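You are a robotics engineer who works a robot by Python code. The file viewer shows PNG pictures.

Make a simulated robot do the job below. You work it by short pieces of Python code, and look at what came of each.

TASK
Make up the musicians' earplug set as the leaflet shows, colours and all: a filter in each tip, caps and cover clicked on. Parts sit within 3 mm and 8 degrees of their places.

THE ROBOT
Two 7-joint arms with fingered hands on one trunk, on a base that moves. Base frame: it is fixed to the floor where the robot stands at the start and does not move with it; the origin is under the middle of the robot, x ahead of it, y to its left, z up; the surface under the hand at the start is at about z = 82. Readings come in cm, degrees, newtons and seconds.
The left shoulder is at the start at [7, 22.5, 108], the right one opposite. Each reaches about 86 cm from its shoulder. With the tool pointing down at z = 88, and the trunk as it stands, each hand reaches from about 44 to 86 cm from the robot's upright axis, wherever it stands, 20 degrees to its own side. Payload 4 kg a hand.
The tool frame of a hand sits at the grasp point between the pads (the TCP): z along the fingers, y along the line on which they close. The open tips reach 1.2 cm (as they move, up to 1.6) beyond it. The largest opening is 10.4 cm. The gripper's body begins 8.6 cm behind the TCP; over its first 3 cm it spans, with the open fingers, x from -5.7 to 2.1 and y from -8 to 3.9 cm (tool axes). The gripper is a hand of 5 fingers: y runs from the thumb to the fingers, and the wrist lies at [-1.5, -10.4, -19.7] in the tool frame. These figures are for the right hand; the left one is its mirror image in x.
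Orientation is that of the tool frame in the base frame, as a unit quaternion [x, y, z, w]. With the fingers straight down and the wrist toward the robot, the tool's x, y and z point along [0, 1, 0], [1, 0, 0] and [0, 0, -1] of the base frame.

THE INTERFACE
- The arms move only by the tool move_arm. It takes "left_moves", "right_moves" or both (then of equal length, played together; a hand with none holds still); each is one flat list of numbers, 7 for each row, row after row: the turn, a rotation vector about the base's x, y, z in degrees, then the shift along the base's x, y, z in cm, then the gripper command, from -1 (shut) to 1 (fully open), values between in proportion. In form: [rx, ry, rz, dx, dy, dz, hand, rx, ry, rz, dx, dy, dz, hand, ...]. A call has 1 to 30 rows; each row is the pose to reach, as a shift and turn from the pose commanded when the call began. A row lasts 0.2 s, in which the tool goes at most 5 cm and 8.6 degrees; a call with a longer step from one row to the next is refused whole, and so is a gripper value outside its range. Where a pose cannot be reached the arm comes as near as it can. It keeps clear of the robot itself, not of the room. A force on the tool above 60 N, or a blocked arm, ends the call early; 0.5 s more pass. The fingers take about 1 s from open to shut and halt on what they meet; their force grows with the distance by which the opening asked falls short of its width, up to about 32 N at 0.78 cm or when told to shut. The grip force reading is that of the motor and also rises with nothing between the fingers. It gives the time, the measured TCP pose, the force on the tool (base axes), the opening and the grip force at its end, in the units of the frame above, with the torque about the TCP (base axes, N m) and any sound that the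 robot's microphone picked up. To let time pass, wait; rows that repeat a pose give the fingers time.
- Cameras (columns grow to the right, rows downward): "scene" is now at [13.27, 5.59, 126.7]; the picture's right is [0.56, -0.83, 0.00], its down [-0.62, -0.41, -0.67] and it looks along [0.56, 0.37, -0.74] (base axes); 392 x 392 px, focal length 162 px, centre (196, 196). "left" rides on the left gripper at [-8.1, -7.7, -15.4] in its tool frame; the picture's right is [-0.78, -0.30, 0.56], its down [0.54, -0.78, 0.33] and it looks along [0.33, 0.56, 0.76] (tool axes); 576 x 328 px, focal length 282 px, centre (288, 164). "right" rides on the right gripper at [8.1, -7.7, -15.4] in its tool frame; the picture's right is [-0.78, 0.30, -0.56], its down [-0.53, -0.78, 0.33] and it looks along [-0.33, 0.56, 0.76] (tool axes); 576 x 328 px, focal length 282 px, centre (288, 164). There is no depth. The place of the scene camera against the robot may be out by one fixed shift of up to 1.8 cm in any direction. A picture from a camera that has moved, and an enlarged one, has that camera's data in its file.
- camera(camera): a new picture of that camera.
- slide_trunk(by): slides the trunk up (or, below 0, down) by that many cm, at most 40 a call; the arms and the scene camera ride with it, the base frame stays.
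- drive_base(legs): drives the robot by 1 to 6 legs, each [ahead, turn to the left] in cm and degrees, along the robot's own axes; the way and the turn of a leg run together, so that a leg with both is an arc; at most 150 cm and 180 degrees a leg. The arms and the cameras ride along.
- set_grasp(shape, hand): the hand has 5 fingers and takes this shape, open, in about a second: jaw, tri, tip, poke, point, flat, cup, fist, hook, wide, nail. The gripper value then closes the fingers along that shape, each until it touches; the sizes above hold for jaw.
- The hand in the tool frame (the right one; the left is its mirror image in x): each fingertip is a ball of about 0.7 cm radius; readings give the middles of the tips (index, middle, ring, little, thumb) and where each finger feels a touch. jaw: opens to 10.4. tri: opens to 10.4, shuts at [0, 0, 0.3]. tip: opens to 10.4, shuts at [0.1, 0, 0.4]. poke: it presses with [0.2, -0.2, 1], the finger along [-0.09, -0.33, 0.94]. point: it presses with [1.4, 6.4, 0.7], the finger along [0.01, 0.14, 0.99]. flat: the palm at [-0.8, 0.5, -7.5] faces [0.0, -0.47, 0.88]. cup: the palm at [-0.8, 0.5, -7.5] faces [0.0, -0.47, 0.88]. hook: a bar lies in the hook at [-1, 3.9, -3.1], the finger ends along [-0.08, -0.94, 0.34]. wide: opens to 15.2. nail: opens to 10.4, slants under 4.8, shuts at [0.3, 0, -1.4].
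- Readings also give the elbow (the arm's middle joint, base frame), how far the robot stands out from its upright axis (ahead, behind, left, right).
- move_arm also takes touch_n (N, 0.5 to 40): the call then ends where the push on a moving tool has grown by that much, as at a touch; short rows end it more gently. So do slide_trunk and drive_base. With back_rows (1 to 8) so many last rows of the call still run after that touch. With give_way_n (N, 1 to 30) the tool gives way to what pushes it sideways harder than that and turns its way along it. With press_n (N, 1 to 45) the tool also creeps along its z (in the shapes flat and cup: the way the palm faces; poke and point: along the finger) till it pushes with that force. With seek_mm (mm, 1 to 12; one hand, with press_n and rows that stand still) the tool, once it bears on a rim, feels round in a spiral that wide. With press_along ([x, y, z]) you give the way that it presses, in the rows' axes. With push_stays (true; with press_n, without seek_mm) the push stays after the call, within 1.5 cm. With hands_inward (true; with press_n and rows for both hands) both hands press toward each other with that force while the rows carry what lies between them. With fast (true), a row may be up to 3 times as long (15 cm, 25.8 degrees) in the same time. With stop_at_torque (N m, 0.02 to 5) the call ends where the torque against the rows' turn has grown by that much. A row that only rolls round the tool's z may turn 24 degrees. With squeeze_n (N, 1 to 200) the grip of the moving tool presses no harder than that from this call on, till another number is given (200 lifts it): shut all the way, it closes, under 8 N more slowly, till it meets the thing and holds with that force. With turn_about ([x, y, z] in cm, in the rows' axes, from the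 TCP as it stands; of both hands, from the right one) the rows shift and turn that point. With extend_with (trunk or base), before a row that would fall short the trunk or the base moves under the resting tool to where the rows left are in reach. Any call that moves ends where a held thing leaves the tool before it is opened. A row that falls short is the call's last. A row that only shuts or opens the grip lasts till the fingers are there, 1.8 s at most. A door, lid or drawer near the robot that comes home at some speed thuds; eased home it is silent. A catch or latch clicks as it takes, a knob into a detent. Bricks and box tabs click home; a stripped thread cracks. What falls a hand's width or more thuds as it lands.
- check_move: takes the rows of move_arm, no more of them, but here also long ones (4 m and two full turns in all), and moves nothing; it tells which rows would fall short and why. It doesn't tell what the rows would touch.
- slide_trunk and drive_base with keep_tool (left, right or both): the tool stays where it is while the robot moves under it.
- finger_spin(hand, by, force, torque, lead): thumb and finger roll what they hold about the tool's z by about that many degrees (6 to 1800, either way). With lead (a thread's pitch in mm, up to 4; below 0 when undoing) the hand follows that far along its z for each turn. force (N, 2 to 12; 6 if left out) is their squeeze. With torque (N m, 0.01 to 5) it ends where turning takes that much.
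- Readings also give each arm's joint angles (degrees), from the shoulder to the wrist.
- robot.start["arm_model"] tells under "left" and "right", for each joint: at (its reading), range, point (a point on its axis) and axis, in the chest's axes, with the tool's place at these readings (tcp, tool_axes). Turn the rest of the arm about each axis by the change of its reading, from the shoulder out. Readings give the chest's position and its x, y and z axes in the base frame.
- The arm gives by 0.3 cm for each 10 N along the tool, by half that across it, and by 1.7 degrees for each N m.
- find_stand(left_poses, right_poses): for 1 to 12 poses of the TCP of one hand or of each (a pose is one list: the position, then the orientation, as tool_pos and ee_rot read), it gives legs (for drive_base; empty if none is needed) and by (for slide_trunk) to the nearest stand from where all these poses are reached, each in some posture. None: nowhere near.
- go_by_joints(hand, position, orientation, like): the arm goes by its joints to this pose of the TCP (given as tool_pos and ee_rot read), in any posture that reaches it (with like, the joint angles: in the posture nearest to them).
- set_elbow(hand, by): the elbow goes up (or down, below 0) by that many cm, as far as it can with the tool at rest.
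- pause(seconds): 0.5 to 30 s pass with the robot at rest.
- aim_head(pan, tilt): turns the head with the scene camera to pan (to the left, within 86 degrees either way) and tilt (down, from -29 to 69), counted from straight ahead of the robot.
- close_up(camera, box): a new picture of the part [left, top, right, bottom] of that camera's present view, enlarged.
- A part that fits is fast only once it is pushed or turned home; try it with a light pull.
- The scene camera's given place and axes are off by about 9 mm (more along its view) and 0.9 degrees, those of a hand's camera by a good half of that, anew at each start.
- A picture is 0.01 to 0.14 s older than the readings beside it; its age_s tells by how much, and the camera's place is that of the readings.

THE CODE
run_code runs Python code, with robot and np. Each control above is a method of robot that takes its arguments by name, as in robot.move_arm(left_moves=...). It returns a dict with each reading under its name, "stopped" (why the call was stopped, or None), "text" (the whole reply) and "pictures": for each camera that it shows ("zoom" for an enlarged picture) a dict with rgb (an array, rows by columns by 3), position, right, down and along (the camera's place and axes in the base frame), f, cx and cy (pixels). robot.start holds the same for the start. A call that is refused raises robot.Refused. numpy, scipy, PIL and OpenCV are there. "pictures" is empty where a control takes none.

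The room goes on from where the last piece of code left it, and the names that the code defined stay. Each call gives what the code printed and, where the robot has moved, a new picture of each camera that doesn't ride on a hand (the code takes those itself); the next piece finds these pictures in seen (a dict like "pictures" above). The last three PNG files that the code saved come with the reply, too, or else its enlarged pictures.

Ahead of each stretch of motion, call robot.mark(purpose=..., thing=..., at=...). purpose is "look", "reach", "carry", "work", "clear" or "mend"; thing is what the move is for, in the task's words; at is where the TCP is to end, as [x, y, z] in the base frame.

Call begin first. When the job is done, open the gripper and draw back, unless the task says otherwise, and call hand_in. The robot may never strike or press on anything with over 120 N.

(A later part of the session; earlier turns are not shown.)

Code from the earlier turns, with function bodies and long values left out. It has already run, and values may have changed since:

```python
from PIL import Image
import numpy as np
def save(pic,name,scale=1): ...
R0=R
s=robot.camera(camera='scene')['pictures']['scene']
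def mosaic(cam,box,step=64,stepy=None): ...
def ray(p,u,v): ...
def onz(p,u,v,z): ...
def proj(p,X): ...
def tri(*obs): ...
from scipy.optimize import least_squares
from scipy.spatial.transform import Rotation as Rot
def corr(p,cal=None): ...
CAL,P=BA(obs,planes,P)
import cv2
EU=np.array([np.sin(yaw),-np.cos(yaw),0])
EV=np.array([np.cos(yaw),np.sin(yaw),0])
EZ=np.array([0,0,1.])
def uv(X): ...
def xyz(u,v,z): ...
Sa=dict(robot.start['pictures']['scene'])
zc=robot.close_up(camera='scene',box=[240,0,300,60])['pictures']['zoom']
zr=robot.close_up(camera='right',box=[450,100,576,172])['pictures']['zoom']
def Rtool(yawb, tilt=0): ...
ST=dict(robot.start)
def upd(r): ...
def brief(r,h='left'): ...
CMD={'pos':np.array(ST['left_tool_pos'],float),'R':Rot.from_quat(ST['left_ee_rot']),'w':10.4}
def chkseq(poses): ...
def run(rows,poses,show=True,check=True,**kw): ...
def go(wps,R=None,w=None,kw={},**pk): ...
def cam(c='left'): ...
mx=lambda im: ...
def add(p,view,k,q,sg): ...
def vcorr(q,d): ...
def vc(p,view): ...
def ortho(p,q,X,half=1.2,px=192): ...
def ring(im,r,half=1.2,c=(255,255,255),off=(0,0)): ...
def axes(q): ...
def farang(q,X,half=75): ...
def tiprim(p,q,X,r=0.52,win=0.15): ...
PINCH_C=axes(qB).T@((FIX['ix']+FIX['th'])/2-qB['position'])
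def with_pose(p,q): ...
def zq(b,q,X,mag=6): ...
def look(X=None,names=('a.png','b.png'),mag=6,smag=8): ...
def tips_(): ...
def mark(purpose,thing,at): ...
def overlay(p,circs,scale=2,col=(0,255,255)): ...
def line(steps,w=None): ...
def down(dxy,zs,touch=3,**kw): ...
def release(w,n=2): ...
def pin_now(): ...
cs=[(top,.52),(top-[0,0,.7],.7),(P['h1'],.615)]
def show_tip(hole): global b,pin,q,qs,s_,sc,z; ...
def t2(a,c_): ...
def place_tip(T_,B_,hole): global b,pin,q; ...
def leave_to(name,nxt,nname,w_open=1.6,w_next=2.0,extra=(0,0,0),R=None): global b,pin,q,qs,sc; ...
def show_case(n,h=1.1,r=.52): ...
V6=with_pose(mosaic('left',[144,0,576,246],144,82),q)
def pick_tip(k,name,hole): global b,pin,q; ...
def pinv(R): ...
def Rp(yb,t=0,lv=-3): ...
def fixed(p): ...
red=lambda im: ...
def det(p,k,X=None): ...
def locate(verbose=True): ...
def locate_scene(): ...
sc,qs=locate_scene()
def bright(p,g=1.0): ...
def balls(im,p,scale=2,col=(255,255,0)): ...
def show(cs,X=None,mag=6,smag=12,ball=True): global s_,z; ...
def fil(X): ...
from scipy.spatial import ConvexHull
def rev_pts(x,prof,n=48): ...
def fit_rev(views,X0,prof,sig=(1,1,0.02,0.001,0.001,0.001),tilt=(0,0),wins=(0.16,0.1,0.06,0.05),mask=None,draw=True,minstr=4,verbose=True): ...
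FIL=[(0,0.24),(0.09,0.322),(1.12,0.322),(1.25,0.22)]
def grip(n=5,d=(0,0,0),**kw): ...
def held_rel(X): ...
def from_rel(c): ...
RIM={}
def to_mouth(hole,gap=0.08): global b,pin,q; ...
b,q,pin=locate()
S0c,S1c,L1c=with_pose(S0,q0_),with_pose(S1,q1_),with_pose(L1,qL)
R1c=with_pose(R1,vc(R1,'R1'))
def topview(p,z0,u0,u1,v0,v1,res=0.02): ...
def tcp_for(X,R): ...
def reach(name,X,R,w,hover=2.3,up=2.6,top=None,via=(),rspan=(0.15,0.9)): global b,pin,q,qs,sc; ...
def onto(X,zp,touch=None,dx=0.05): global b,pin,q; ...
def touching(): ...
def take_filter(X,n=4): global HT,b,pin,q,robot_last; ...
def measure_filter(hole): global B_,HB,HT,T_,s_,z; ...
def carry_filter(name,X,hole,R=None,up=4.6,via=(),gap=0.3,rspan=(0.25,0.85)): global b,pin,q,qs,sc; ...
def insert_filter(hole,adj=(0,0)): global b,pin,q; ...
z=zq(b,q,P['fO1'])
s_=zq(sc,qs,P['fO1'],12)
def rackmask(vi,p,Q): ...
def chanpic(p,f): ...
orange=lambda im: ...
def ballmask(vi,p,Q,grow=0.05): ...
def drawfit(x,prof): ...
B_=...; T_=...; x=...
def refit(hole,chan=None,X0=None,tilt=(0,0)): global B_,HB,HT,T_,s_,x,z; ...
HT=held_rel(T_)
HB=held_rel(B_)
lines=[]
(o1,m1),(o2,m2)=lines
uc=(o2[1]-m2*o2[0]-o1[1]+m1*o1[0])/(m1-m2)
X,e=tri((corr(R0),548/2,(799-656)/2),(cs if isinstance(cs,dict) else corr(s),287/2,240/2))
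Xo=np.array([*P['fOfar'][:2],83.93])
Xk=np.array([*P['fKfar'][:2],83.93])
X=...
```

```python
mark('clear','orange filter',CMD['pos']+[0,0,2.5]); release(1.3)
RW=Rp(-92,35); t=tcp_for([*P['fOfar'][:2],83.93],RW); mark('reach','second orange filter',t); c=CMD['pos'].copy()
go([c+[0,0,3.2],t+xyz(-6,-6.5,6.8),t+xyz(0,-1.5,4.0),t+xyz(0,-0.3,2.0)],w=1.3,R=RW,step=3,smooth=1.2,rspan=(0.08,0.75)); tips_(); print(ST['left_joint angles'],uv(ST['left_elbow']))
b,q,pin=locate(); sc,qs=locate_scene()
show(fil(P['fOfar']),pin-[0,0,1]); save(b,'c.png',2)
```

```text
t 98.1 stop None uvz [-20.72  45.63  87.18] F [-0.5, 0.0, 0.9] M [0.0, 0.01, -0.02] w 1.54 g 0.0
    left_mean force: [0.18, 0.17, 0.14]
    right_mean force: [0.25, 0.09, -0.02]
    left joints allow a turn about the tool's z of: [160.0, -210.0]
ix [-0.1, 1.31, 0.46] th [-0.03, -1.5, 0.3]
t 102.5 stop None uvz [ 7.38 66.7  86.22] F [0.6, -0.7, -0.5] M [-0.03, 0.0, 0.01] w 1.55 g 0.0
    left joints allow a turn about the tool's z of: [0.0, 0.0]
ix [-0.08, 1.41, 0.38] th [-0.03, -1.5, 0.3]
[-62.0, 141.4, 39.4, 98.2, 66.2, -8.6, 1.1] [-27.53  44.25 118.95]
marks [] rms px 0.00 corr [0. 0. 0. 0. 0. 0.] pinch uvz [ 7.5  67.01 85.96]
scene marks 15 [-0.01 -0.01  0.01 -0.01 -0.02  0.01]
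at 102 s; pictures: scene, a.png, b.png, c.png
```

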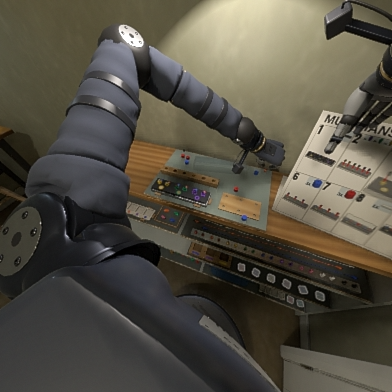

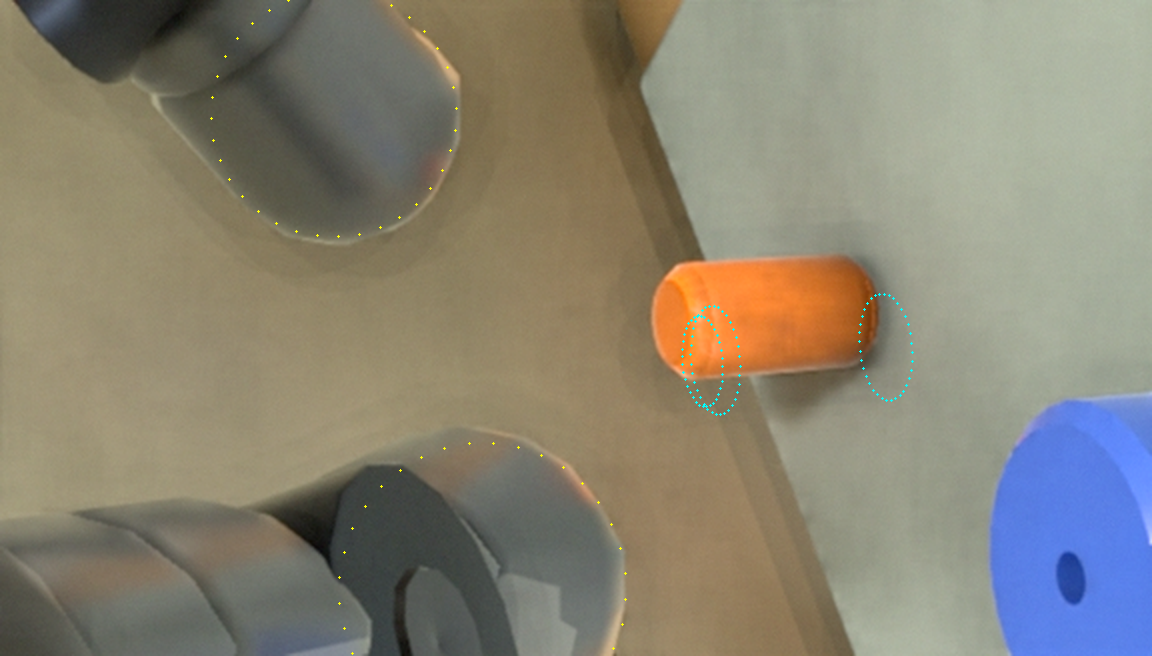

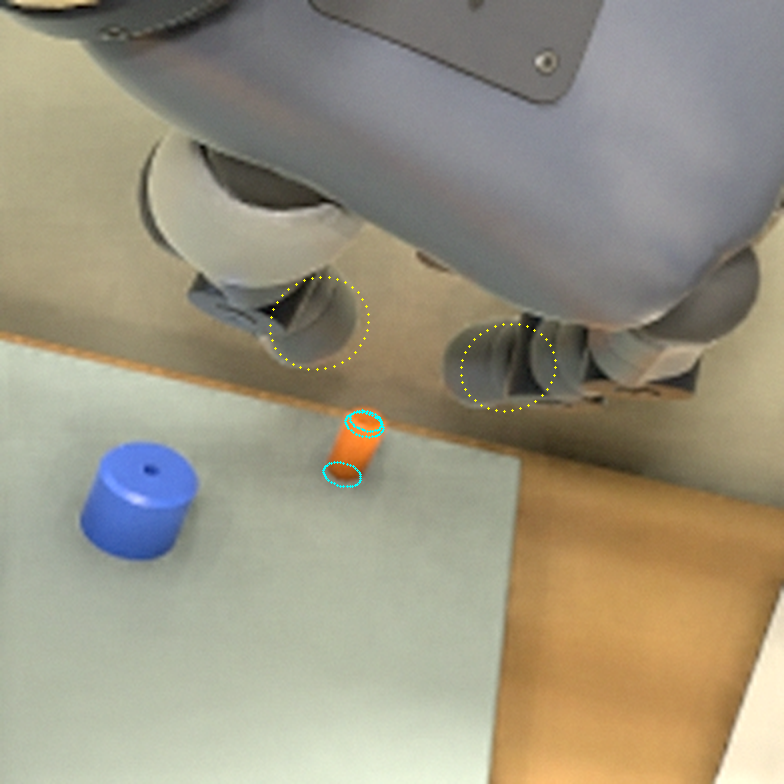

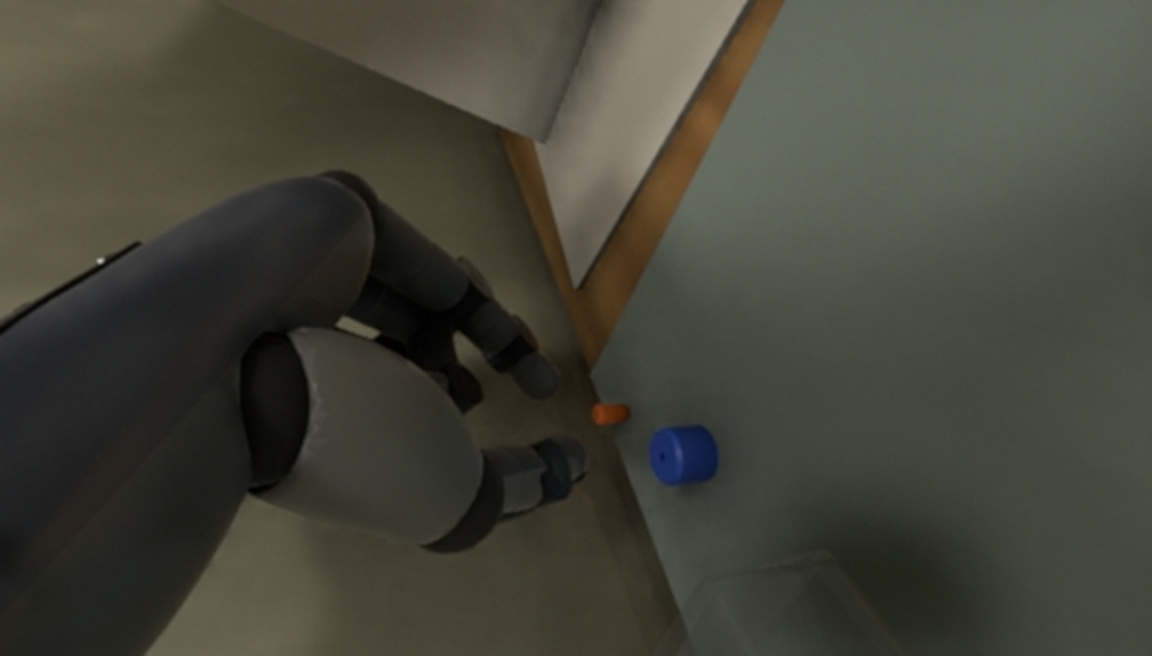

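```python
capB,e1=tri((V6,299,395.5),(R1c,425,275),(s_,150.5/2,470/2),(S1c,1149,125)); matC,e2=tri((V6,267,296),(R1c,638.5,225),(s_,520.5/2,458.5/2)); print(uv(capB),e1,uv(matC),e2)
P['capBright']=capB
zs0=[chanpic(s_,orange),chanpic(V6,orange),chanpic(R1c,orange)]
Tf,_,_=fit_rev(zs0,[*P['fOfar'][:2],84.2],FIL,sig=(.3,.3,.01,.001,.001,.001),draw=False,minstr=8); P['fOfar']=np.array([*Tf[:2],84.2])
def solve_pose(obs_hand,obs_scene_balls,z,s_):
    """correct the hand camera's pose from known points and from the fingertips seen by the head camera"""
    global q,pin
    Rm=Rot.from_quat(ST['left_ee_rot'])
    def f(x):
        zc_=vcorr(z,x); out=[(proj(zc_,X)-np.array(U)/2)/1.5 for X,U in obs_hand]
        pn=zc_['position']+axes(zc_)@PINCH_C
        if obs_scene_balls: out.append((proj(s_,pn+Rm.apply(obs_scene_balls[0]))-np.array(obs_scene_balls[1])/2)/1.0)
        return np.r_[np.concatenate(out),x[:3]/0.15,x[3:]/0.15]
    sol=least_squares(f,np.zeros(6)); q=vcorr(q,sol.x); pin=q['position']+axes(q)@PINCH_C
    print('corr',sol.x,'res',sol.fun[:-6],'pinch',uv(pin))
# the filter's top in the hand picture, from its outline
Th,Bh,_=fit_rev([chanpic(z,orange)],onz(z,673/2,322/2,84.2),FIL,sig=(.3,.3,.01,.001,.001,.001),draw=False,minstr=8)
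solve_pose([(P['fOfar'],proj(z,Th)*2),(capB,(1071,578)),(matC,(641,82))],([-0.03,0.0,0],((490+307)/2,(363+323)/2)),z,s_)
show(fil(P['fOfar']),pin-[0,0,1])
```

```text
[ 4.17 64.58 84.34] [0.05, 0.02, 0.03, 0.01] [10.06 68.59 83.11] [0.05, 0.01, 0.05]
top [ 7.36 67.24 84.2 ] bottom [ 7.36 67.24 82.95] tilt deg [ 0. -0.] dr 0.000 inliers 193 of 193
top [ 7.72 67.35 84.2 ] bottom [ 7.72 67.35 82.95] tilt deg [-0.  0.] dr 0.000 inliers 64 of 70
corr [ 0.09  0.2  -0.08  0.02  0.05  0.08] res [ 3.5   0.11 -1.53 -0.11 -2.   -0.06  0.65  0.04] pinch [ 7.32 67.18 85.87]
at 102 s; pictures: a.png, b.png
```

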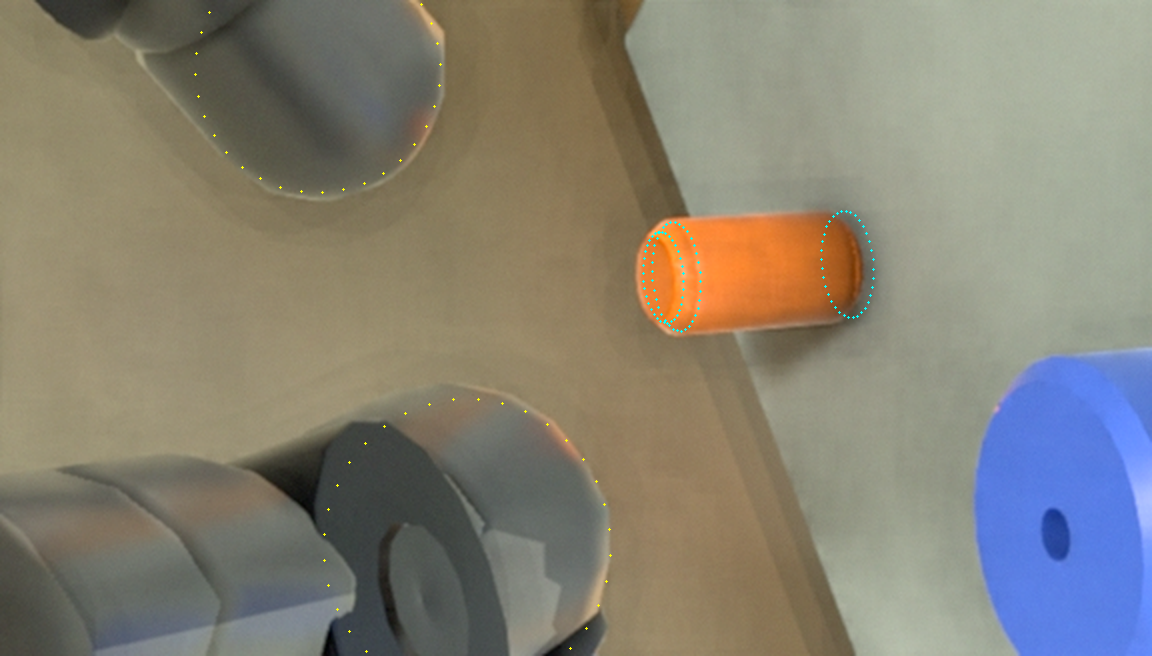

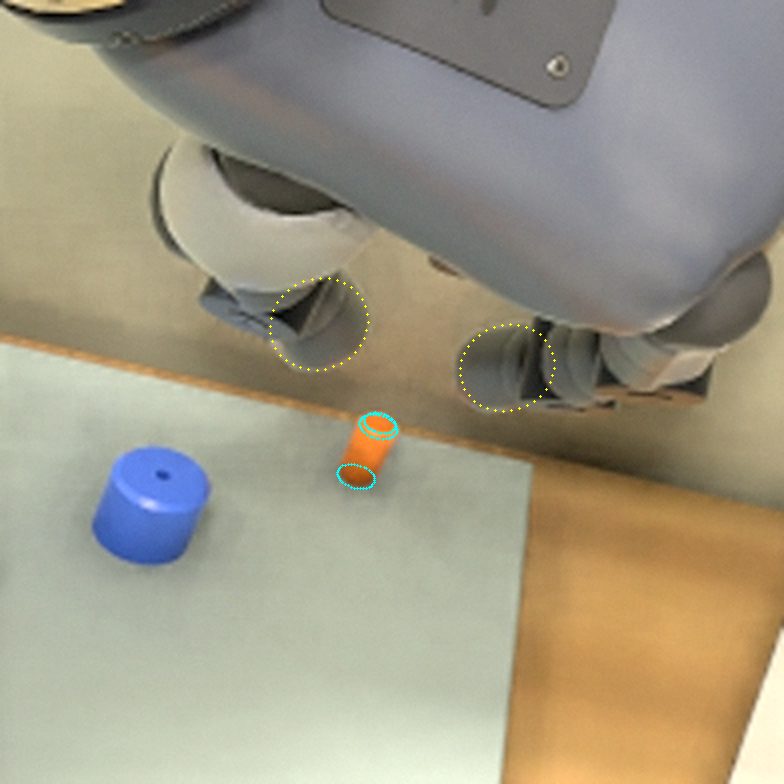

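```python
def filter_on_ray(v0,chan):
    Th,_,_=fit_rev([chanpic(z,chan)],X_guess,FIL,sig=(.3,.3,.01,.001,.001,.001),draw=False,minstr=8,verbose=False)
    o=z['position']; d=Th-o; return o+d*(v0-o@EV)/(d@EV)
X_guess=P['fOfar']; Xf=filter_on_ray(67.24,orange); print(uv(Xf))
tgt=Xf+[0,0,-0.27]+CMD['R'].apply([0.06,0,0]); d=tgt-pin; print(uv(d))
DQ=q['position']-corr(b)['position']; pin0=pin.copy()
r=run(*line([d*[.8,.8,.2],d*[1,1,.55],d*[1,1,.85],d]),touch_n=2.5); tips_()
b=cam(); q=corr(b); pin=q['position']+axes(q)@PINCH_C
q=vcorr(q,np.r_[pin0+d-pin,0,0,0]); print('reading vs plan',uv(pin0+d-pin)); pin=q['position']+axes(q)@PINCH_C
show(fil(Xf),pin)
```

```text
[ 7.36 67.24 84.27]
[ 0.04  0.11 -1.83]
t 103.7 stop None uvz [ 7.45 66.68 84.45] F [-1.3, 0.0, 0.6] M [-0.02, 0.01, -0.01] w 1.55 g 0.1
    left joints allow a turn about the tool's z of: [0.0, 0.0]
ix [-0.08, 1.41, 0.38] th [-0.03, -1.5, 0.3]
reading vs plan [-0.12  0.17 -0.17]
at 104 s; pictures: scene, a.png, b.png
```

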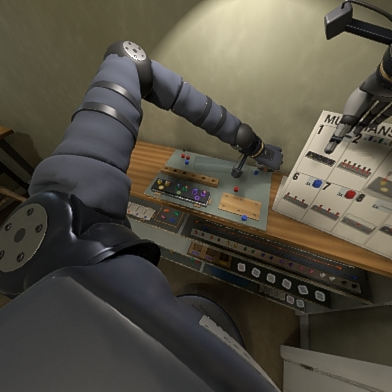

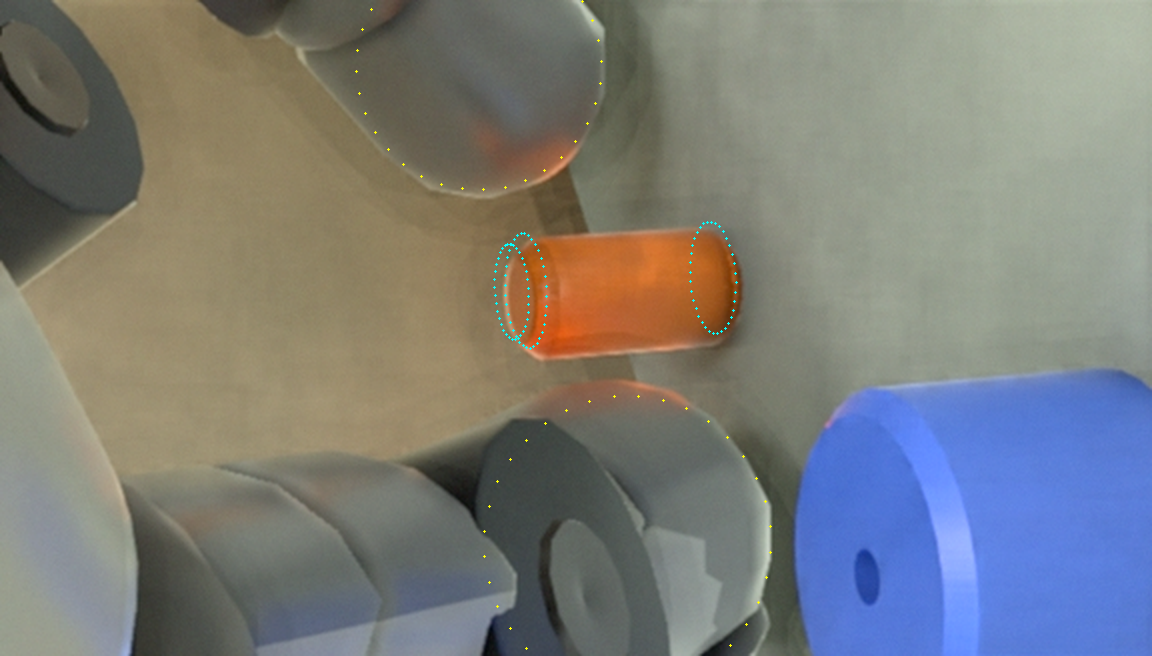

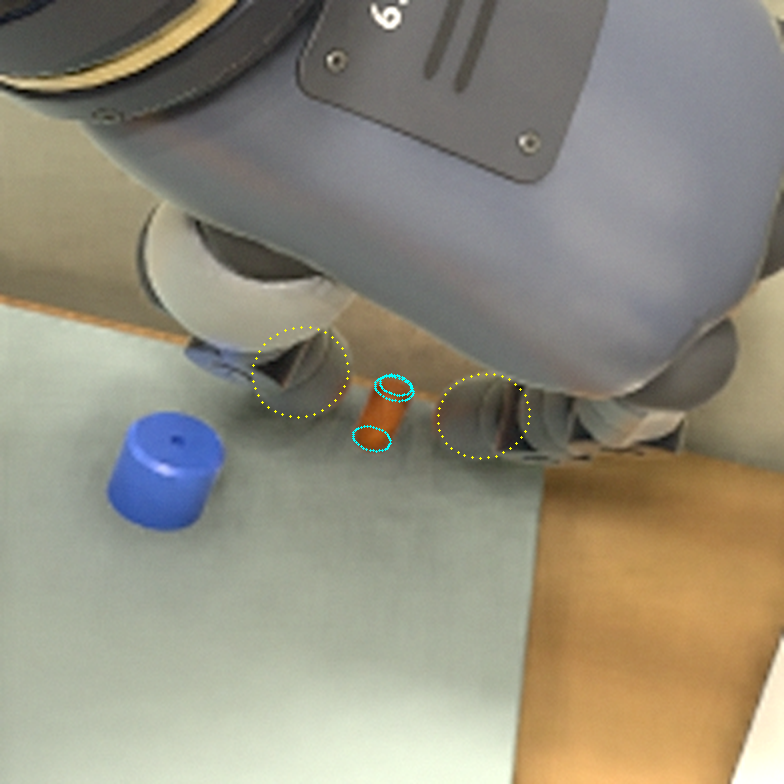

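```python
robot_last=grip(3.5,xyz(-0.03,0.0,-0.08)); print(touching())
b=cam(); q=corr(b); q=vcorr(q,np.r_[pin+xyz(-0.03,0,-0.08)-(q['position']+axes(q)@PINCH_C),0,0,0]); pin=q['position']+axes(q)@PINCH_C
show(fil(Xf),pin)
```

```text
t 105.0 stop None uvz [ 7.45 66.79 84.27] F [-0.5, -0.2, -0.3] M [-0.01, 0.0, 0.0] w 0.51 g 3.4
    left_touch: [[0.07, 0.33, 0.43], -, -, -, [0.08, -0.23, 0.36]]
    left joints allow a turn about the tool's z of: [0.0, 0.0]
ix [-0.11, 0.93, 0.32] th [0.01, -0.82, 0.29]
True
at 105 s; pictures: scene, a.png, b.png
```

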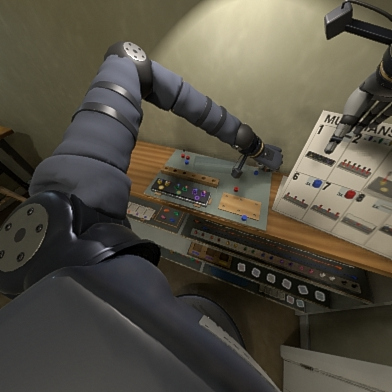

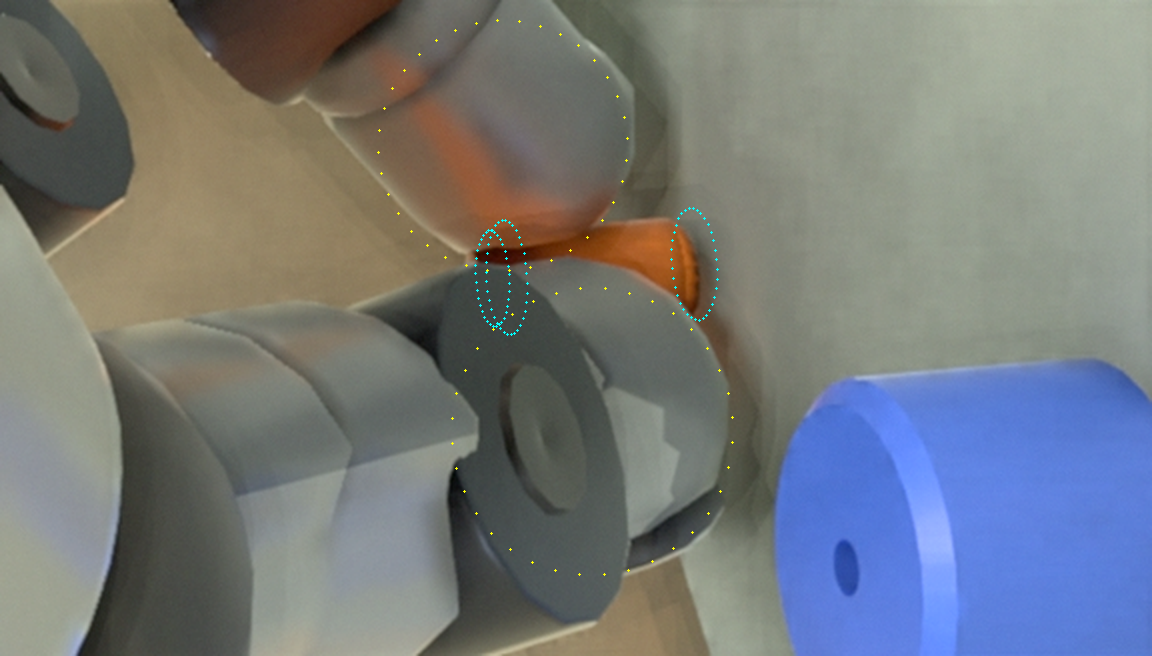

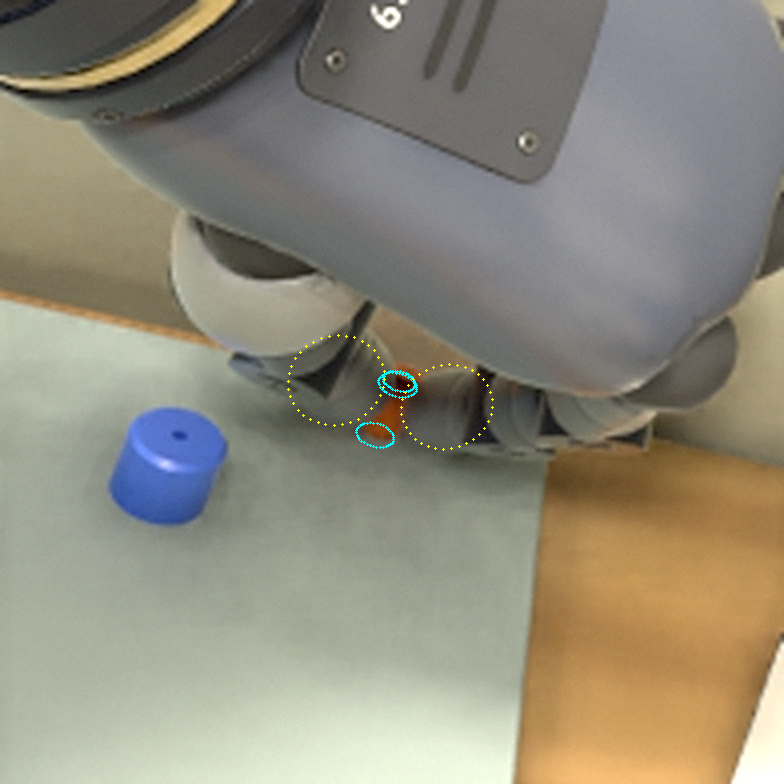

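```python
Xh=pin+[0,0,0.33]+CMD['R'].apply([0.05,0.05,0]); HT=held_rel(Xh)
R2=Rp(-108,35)
tcp=pin-pinv(CMD['R']); rel=CMD['R'].inv().apply(Xh-tcp); off=CMD['pos']-tcp; print('off',uv(off))
t=RIM['h4']+[0,0,0.55+1.25]-R2.apply(rel)+xyz(0.05,-0.1,0.03); c=CMD['pos'].copy()
mark('carry','second orange filter',t)
go([c+xyz(0,-0.4,2.2),c+xyz(-2.5,-4,6.0),t+xyz(1,1,2.6),t],R=R2,step=3,smooth=1.2,rspan=(0.25,0.85)); tips_(); print(ST['left_joint angles'])
b,q,pin=locate(); sc,qs=locate_scene()
refit('h4',orange); save(b,'c.png',2)
```

```text
off [ 0.23 -0.51  0.03]
t 107.8 stop stopped in row 12 (left hand): the held thing left the tool; the commanded pose is now the measured one uvz [-6.78 53.95 90.66] F [-0.3, 0.2, -0.1] M [0.04, 0.0, -0.01] w 0.06 g 3.4
    left joints allow a turn about the tool's z of: [230.0, -60.0]
    stopped in row 12 (left hand): the held thing left the tool; the commanded pose is now the measured one
ix [-0.15, 0.64, 0.37] th [-0.03, -0.51, 0.18]
[-19.3, 135.8, -7.4, 128.0, 64.4, 13.4, -6.6]
marks ['L3', 'R3', 'ringP', 'b1', 'b2', 'b3', 'b4', 'r5', 'b5', 'r6', 'b6'] rms px 0.36 corr [ 0.11  0.12 -0.1   0.09  0.02  0.09] pinch uvz [-6.85 54.34 90.27]
scene marks 15 [-0.   -0.01  0.   -0.02 -0.03  0.01]
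top [-6.67 54.35 90.65] bottom [-6.65 54.34 89.4 ] tilt deg [-1.12  0.29] dr 0.000 inliers 9 of 20
to bore [-11.19  -8.97  -3.12]
at 108 s; pictures: scene, a.png, b.png, c.png
```

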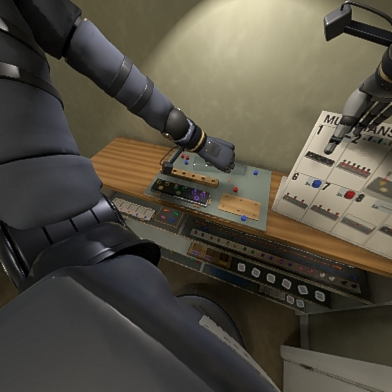

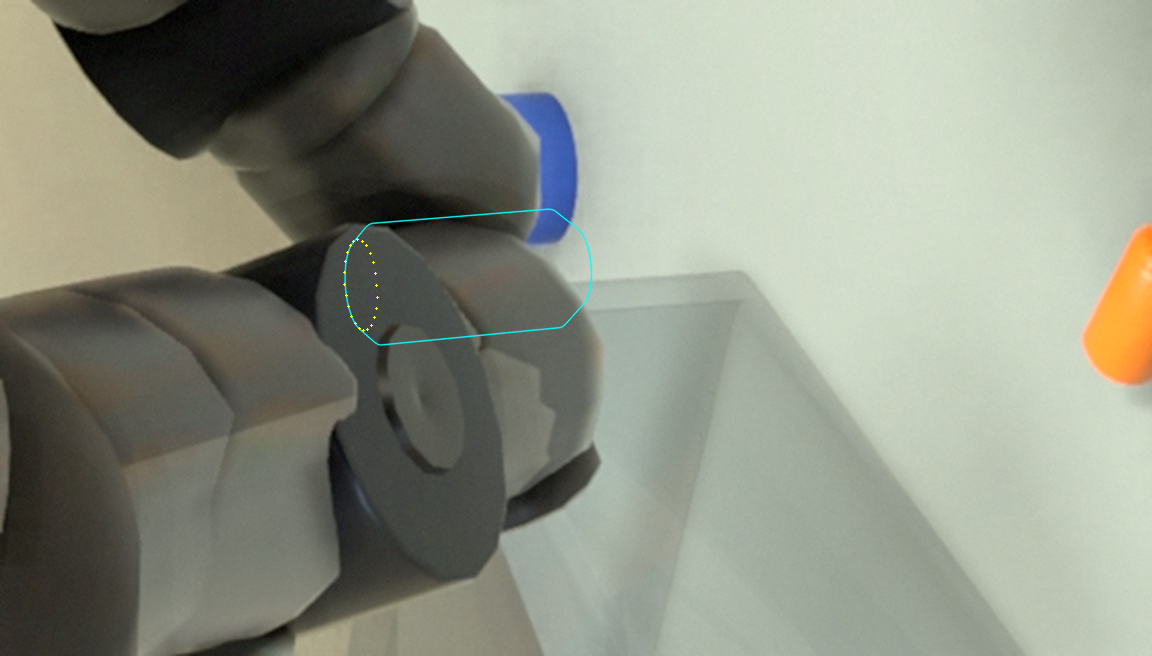

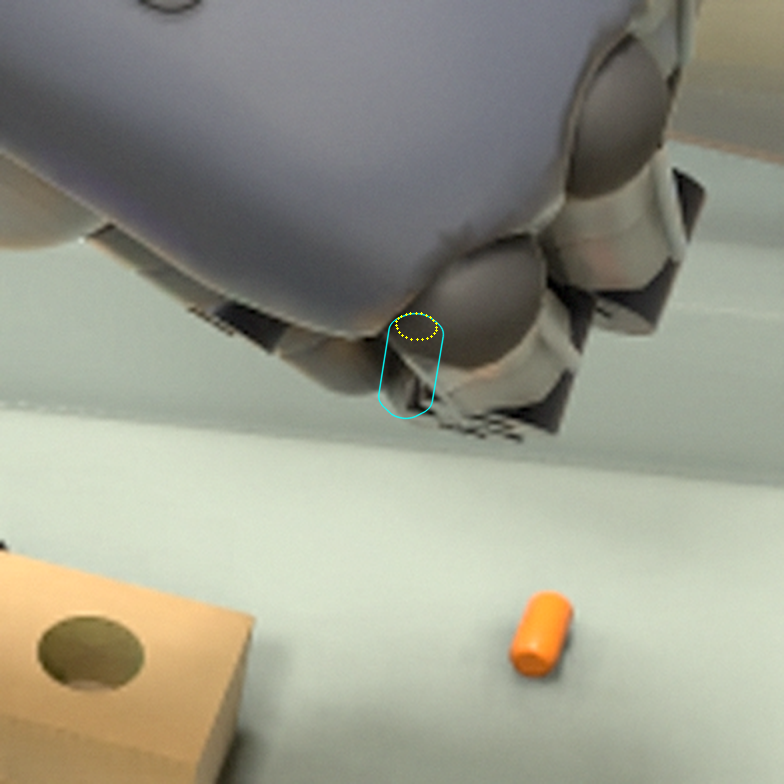

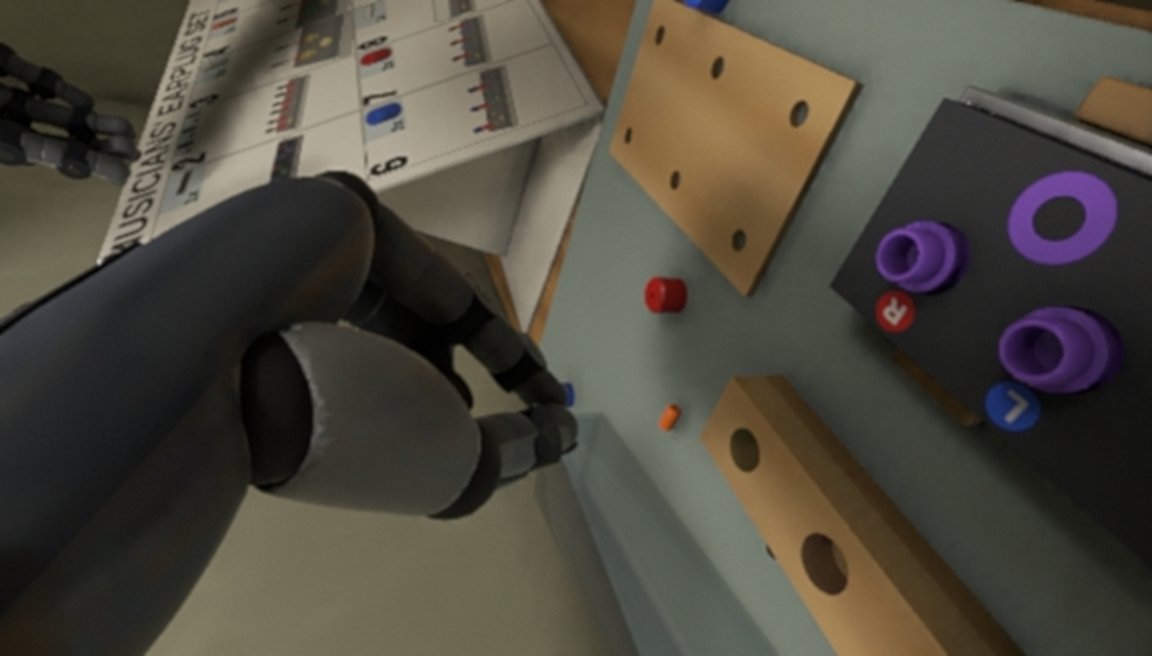

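```python
CMD['pos']=np.array(ST['left_tool_pos'],float); CMD['R']=Rot.from_quat(ST['left_ee_rot'])
X0=onz(s_,541/2,634/2,83.27); print(uv(X0))
z=zq(b,q,X0,6); s_=zq(sc,qs,X0,14)
def fit_lying(views,C0,a0,draw=True):
    # centre C and heading a (deg from +v, to the left) of a lying filter
    best=None
    def pts(y):
        a=np.radians(y[3]); ax=np.cos(a)*EV-np.sin(a)*EU; e2=np.cross(ax,EZ); th=np.linspace(0,2*np.pi,48,endpoint=False); Cc=np.cos(th)[:,None]*EZ+np.sin(th)[:,None]*e2
        return np.vstack([y[:3]+(0.625-dz)*ax+r_*Cc for dz,r_ in [(0,0.23),(0.1,0.322),(1.15,0.322),(1.25,0.23)]])
    E=[]
    for p in views:
        m_=(orange(p['rgb'].astype(float))>150).astype(np.uint8); n_,lab,st,cen=cv2.connectedComponentsWithStats(m_)
        k=1+np.argmin(np.linalg.norm(cen[1:]-proj(p,C0),axis=1)+1e3*(st[1:,4]<50)); c_=cv2.findContours((lab==k).astype(np.uint8),cv2.RETR_EXTERNAL,cv2.CHAIN_APPROX_NONE)[0][0][:,0]+0.5
        E.append(c_)
    th=np.linspace(0,2*np.pi,36,endpoint=False); D=np.stack([np.cos(th),np.sin(th)])
    def f(y):
        return np.r_[np.concatenate([((proj(p,pts(y))@D).max(0)-(e@D).max(0)-0.5)/(p['f']/((y[:3]-p['position'])@p['along']))/0.02 for p,e in zip(views,E)]),(y[2]-83.27)/0.02]
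    sol=least_squares(f,np.r_[C0,a0],loss='soft_l1'); y=sol.x; print('centre',uv(y[:3]),'heading',y[3],'rms',np.sqrt(np.mean(sol.fun**2)))
    for p,n in zip(views,('a.png','b.png')):
        im=overlay(bright(p),[]); U=proj(p,pts(y)); cv2.polylines(im,[np.round(U[ConvexHull(U).vertices]*16).astype(np.int32)],True,(0,255,255),1,cv2.LINE_AA,3); Image.fromarray(im).save(n)
    return y[:3],y[3]
LC,LA=fit_lying([z,s_],X0,-10)
Sn2=with_pose(mosaic('scene',[140,140,284,236],48),qs); save(Sn2,'c.png')
```

```text
[-4.64 57.44 83.27]
centre [-4.62 57.34 83.38] heading -2.114758434306293 rms 0.9872824974396145
at 108 s; pictures: a.png, b.png, c.png
```

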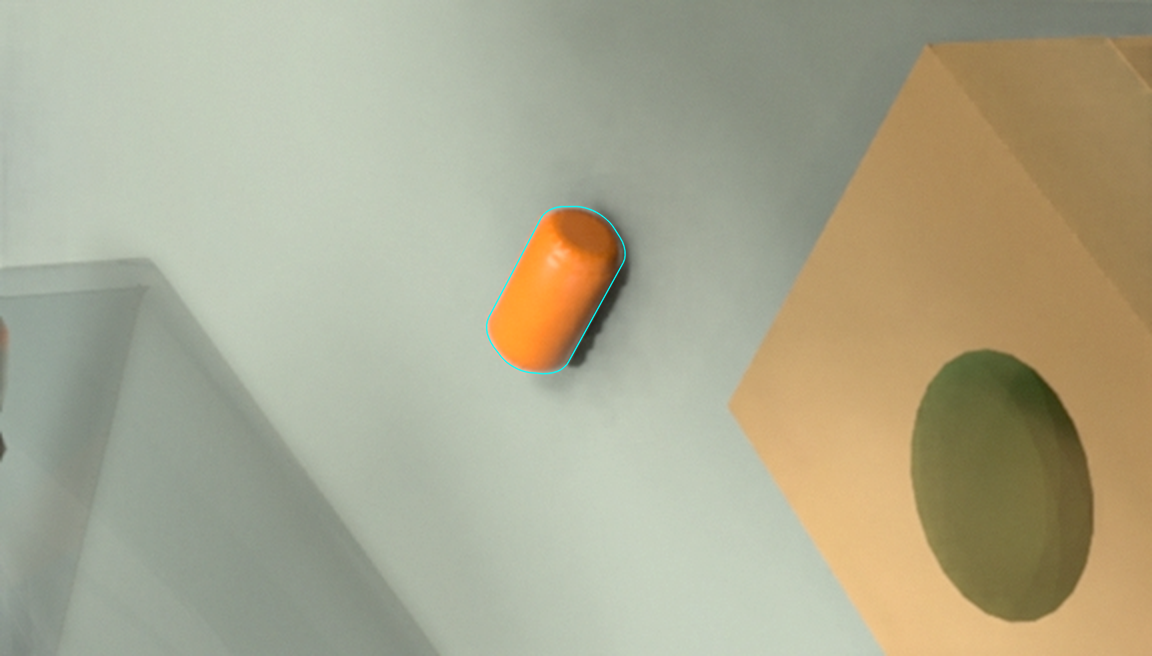

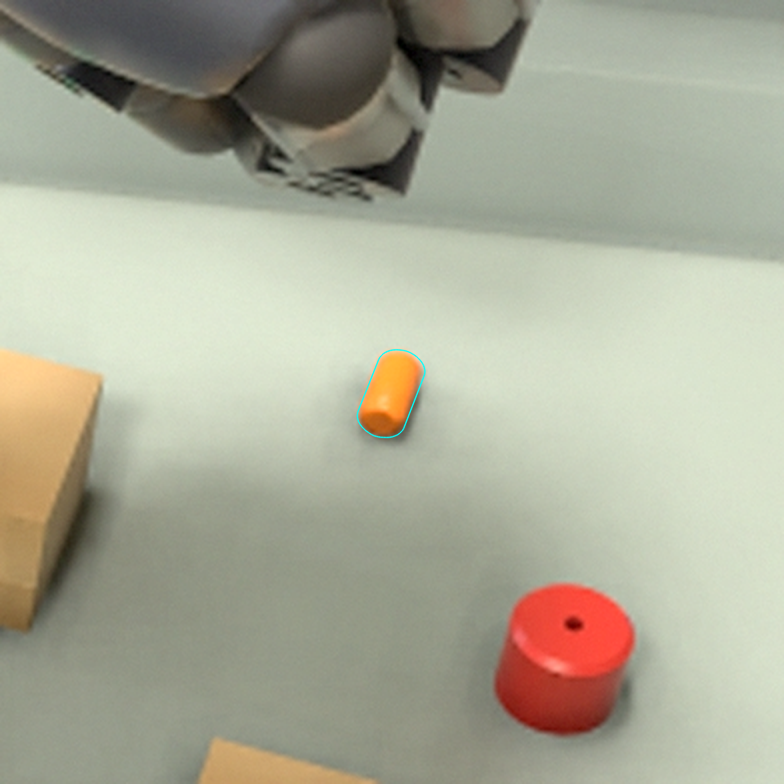

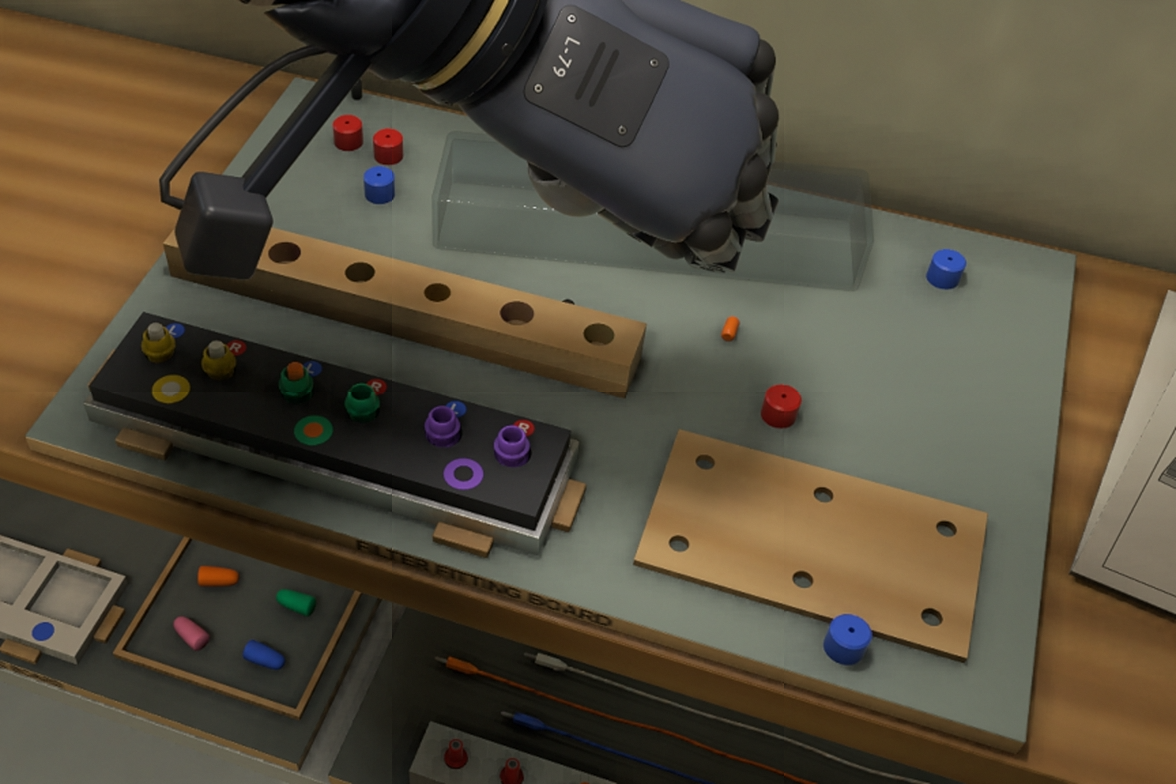

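```python
zz=zq(b,q,LC,14); save(bright(zz),'c.png',2)
RN=Rtool(-92)
t=np.array([*LC[:2],86.6])+xyz(0.05,-0.15,0)
mark('mend','dropped orange filter',t)
r=upd(robot.set_grasp(shape='nail',hand='left')); brief(r); print(r['left_fingertips']); CMD['w']=10.4
go([t],R=RN,w=1.7,step=2); r=upd(robot.pause(seconds=0.5)); print(r['left_fingertips'],r['left_grip_width'],r['left_joint angles'])
b,q,pin=locate(); sc,qs=locate_scene()
z=zq(b,q,pin+[0,0,1.0],3); s_=zq(sc,qs,pin+[0,0,1.5],8); save(bright(z),'a.png',2); save(bright(s_),'b.png',2)
```

```text
t 108.7 stop None uvz [-6.91 53.81 90.65] F [-0.5, -1.0, -0.2] M [-0.02, 0.0, -0.01] w 9.4 g 0.1
[[0.06, 5.02, 0.45], [0.77, -0.26, -4.83], [2.47, -0.64, -5.75], [3.6, -0.82, -6.22], [0.05, -5.6, 0.31]]
t 111.3 stop None uvz [-4.78 57.06 86.52] F [-0.3, 0.3, 0.3] M [-0.02, 0.01, 0.01] w 2.32 g 0.0
    left joints allow a turn about the tool's z of: [70.0, -30.0]
[[-0.33, 1.49, -1.38], [0.9, -0.33, -4.78], [2.4, -0.71, -5.65], [3.71, -0.8, -6.23], [-0.21, -1.82, -1.58]] 1.83 [-41.4, 146.7, 6.2, 100.1, 13.9, 35.5, 79.7]
marks ['R3', 'b1', 'b2', 'b3', 'b4', 'b5', 'r6', 'b6'] rms px 0.23 corr [-0.02  0.12 -0.11  0.05  0.01 -0.01] pinch uvz [-4.92 57.18 86.14]
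scene marks 15 [-0.   -0.01  0.01 -0.01 -0.03  0.02]
at 112 s; pictures: scene, c.png, a.png, b.png
```

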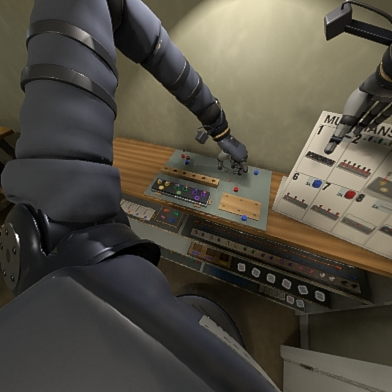

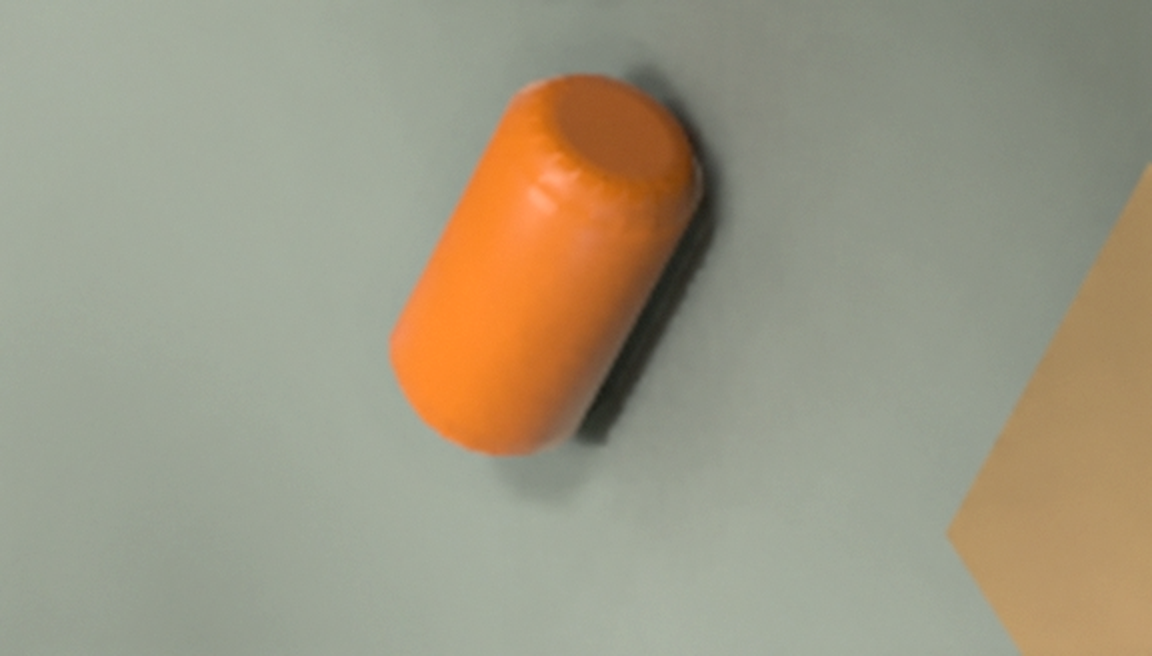

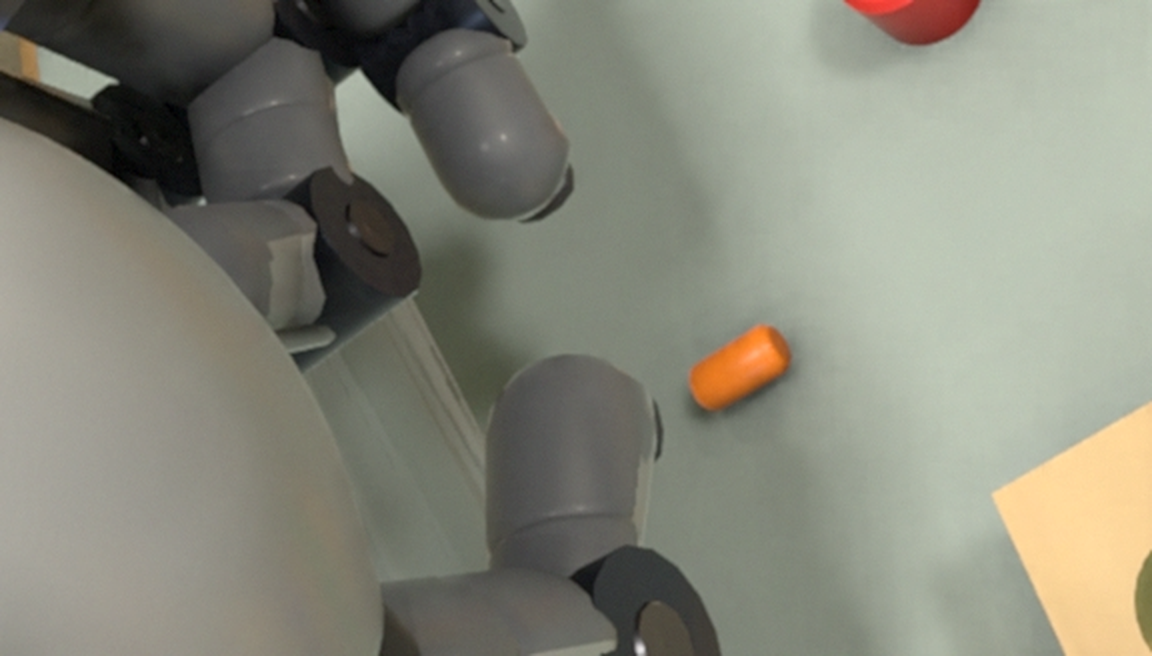

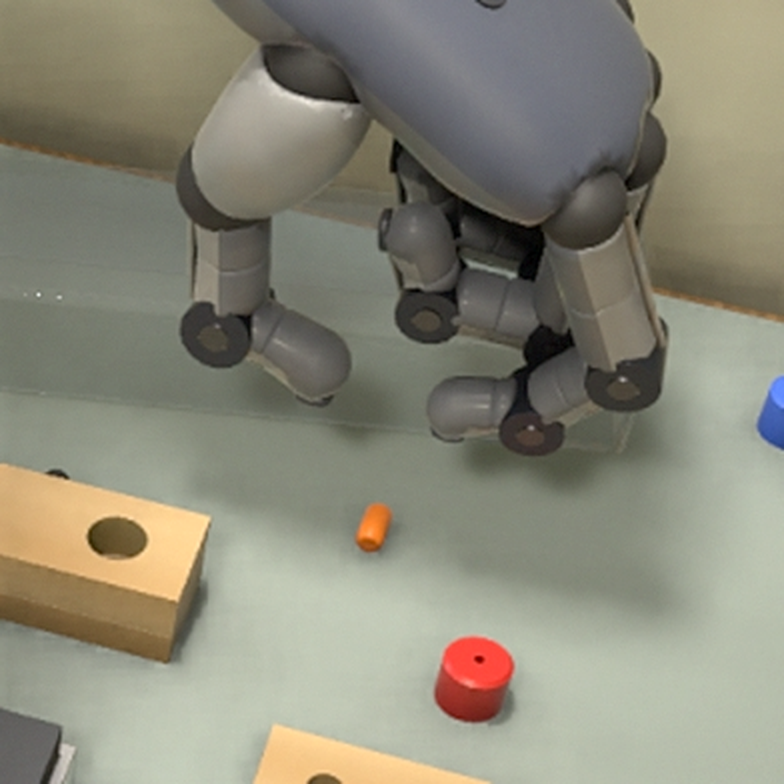

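```python
NP=np.array([-0.27,-0.1,-1.45])
def tcpN(X,R): return np.array(X)-R.apply(NP)
R8=Rtool(-92,8)
for yb in (-90,-78):
    for t in (70,85):
        R_=Rtool(yb,t)
        seq=[(tcpN(LC+[0,0,0.5],R8),R8),(tcpN(xyz(-10,52,92),Rtool(-88,30)),Rtool(-88,30)),(tcpN(xyz(-17,45.4,92),Rtool(yb,55)),Rtool(yb,55)),(tcpN(RIM['h4']+[0,0,3],R_),R_),(tcpN(RIM['h4']+[0,0,1],R_),R_)]
        print(yb,t,chkseq(seq).strip())
        fs=robot.find_stand(left_poses=[[float(v) for v in list(p_)+list(R.as_quat())] for p_,R in seq]); print('   ',fs['text'])
for nm,a,c_ in (('ix',(492,142),(457,406)),('th',(570,437),(317,365)),('thIP',(665,640),(213,340)),('ixDIP',(495,0),(532,434)),('midDIP',(372,228),(428,320))):
    X,e=tri((z,a[0]/2,a[1]/2),(s_,c_[0]/2,c_[1]/2)); print(nm,Rot.from_quat(ST['left_ee_rot']).inv().apply(X-pin)+[0.015,-0.095,0.365],e)
```

```text
-90 70 left hand would fall short: row 3, 4, 5 (row 3: joint 4 at its end (1 is at the shoulder); short by 5.2 cm and 14.0 degrees; the last pose is in reach with the trunk moved by 5.0 cm; with extend_with the robot looks for a place from which the rows are in reach)
    legs: []
by: 10.0
-90 85 left hand would fall short: row 3, 4, 5 (row 3: joint 4 at its end (1 is at the shoulder); short by 5.2 cm and 14.0 degrees; the last pose is in reach with the trunk moved by 5.0 cm; with extend_with the robot looks for a place from which the rows are in reach)
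    legs: []
by: 10.0
-78 70 left hand would fall short: row 3, 4, 5 (row 3: joint 4 at its end (1 is at the shoulder); short by 6.1 cm and 17.0 degrees; the last pose is in reach with the trunk moved by 10.0 cm; with extend_with the robot looks for a place from which the rows are in reach)
    legs: []
by: 20.0
-78 85 left hand would fall short: row 3, 4, 5 (row 3: joint 4 at its end (1 is at the shoulder); short by 6.1 cm and 17.0 degrees; the last pose is in reach with the trunk moved by 5.0 cm; with extend_with the robot looks for a place from which the rows are in reach)
    legs: []
by: 20.0
ix [-0.4   1.41 -1.69] [0.05, 0.05]
th [-0.23 -1.8  -1.6 ] [0.01, 0.01]
thIP [-0.91 -4.06 -2.11] [0.02, 0.02]
ixDIP [-0.78  3.08 -1.67] [0.06, 0.06]
midDIP [ 0.22  0.28 -3.2 ] [0.01, 0.01]
at 112 s; pictures: scene
```

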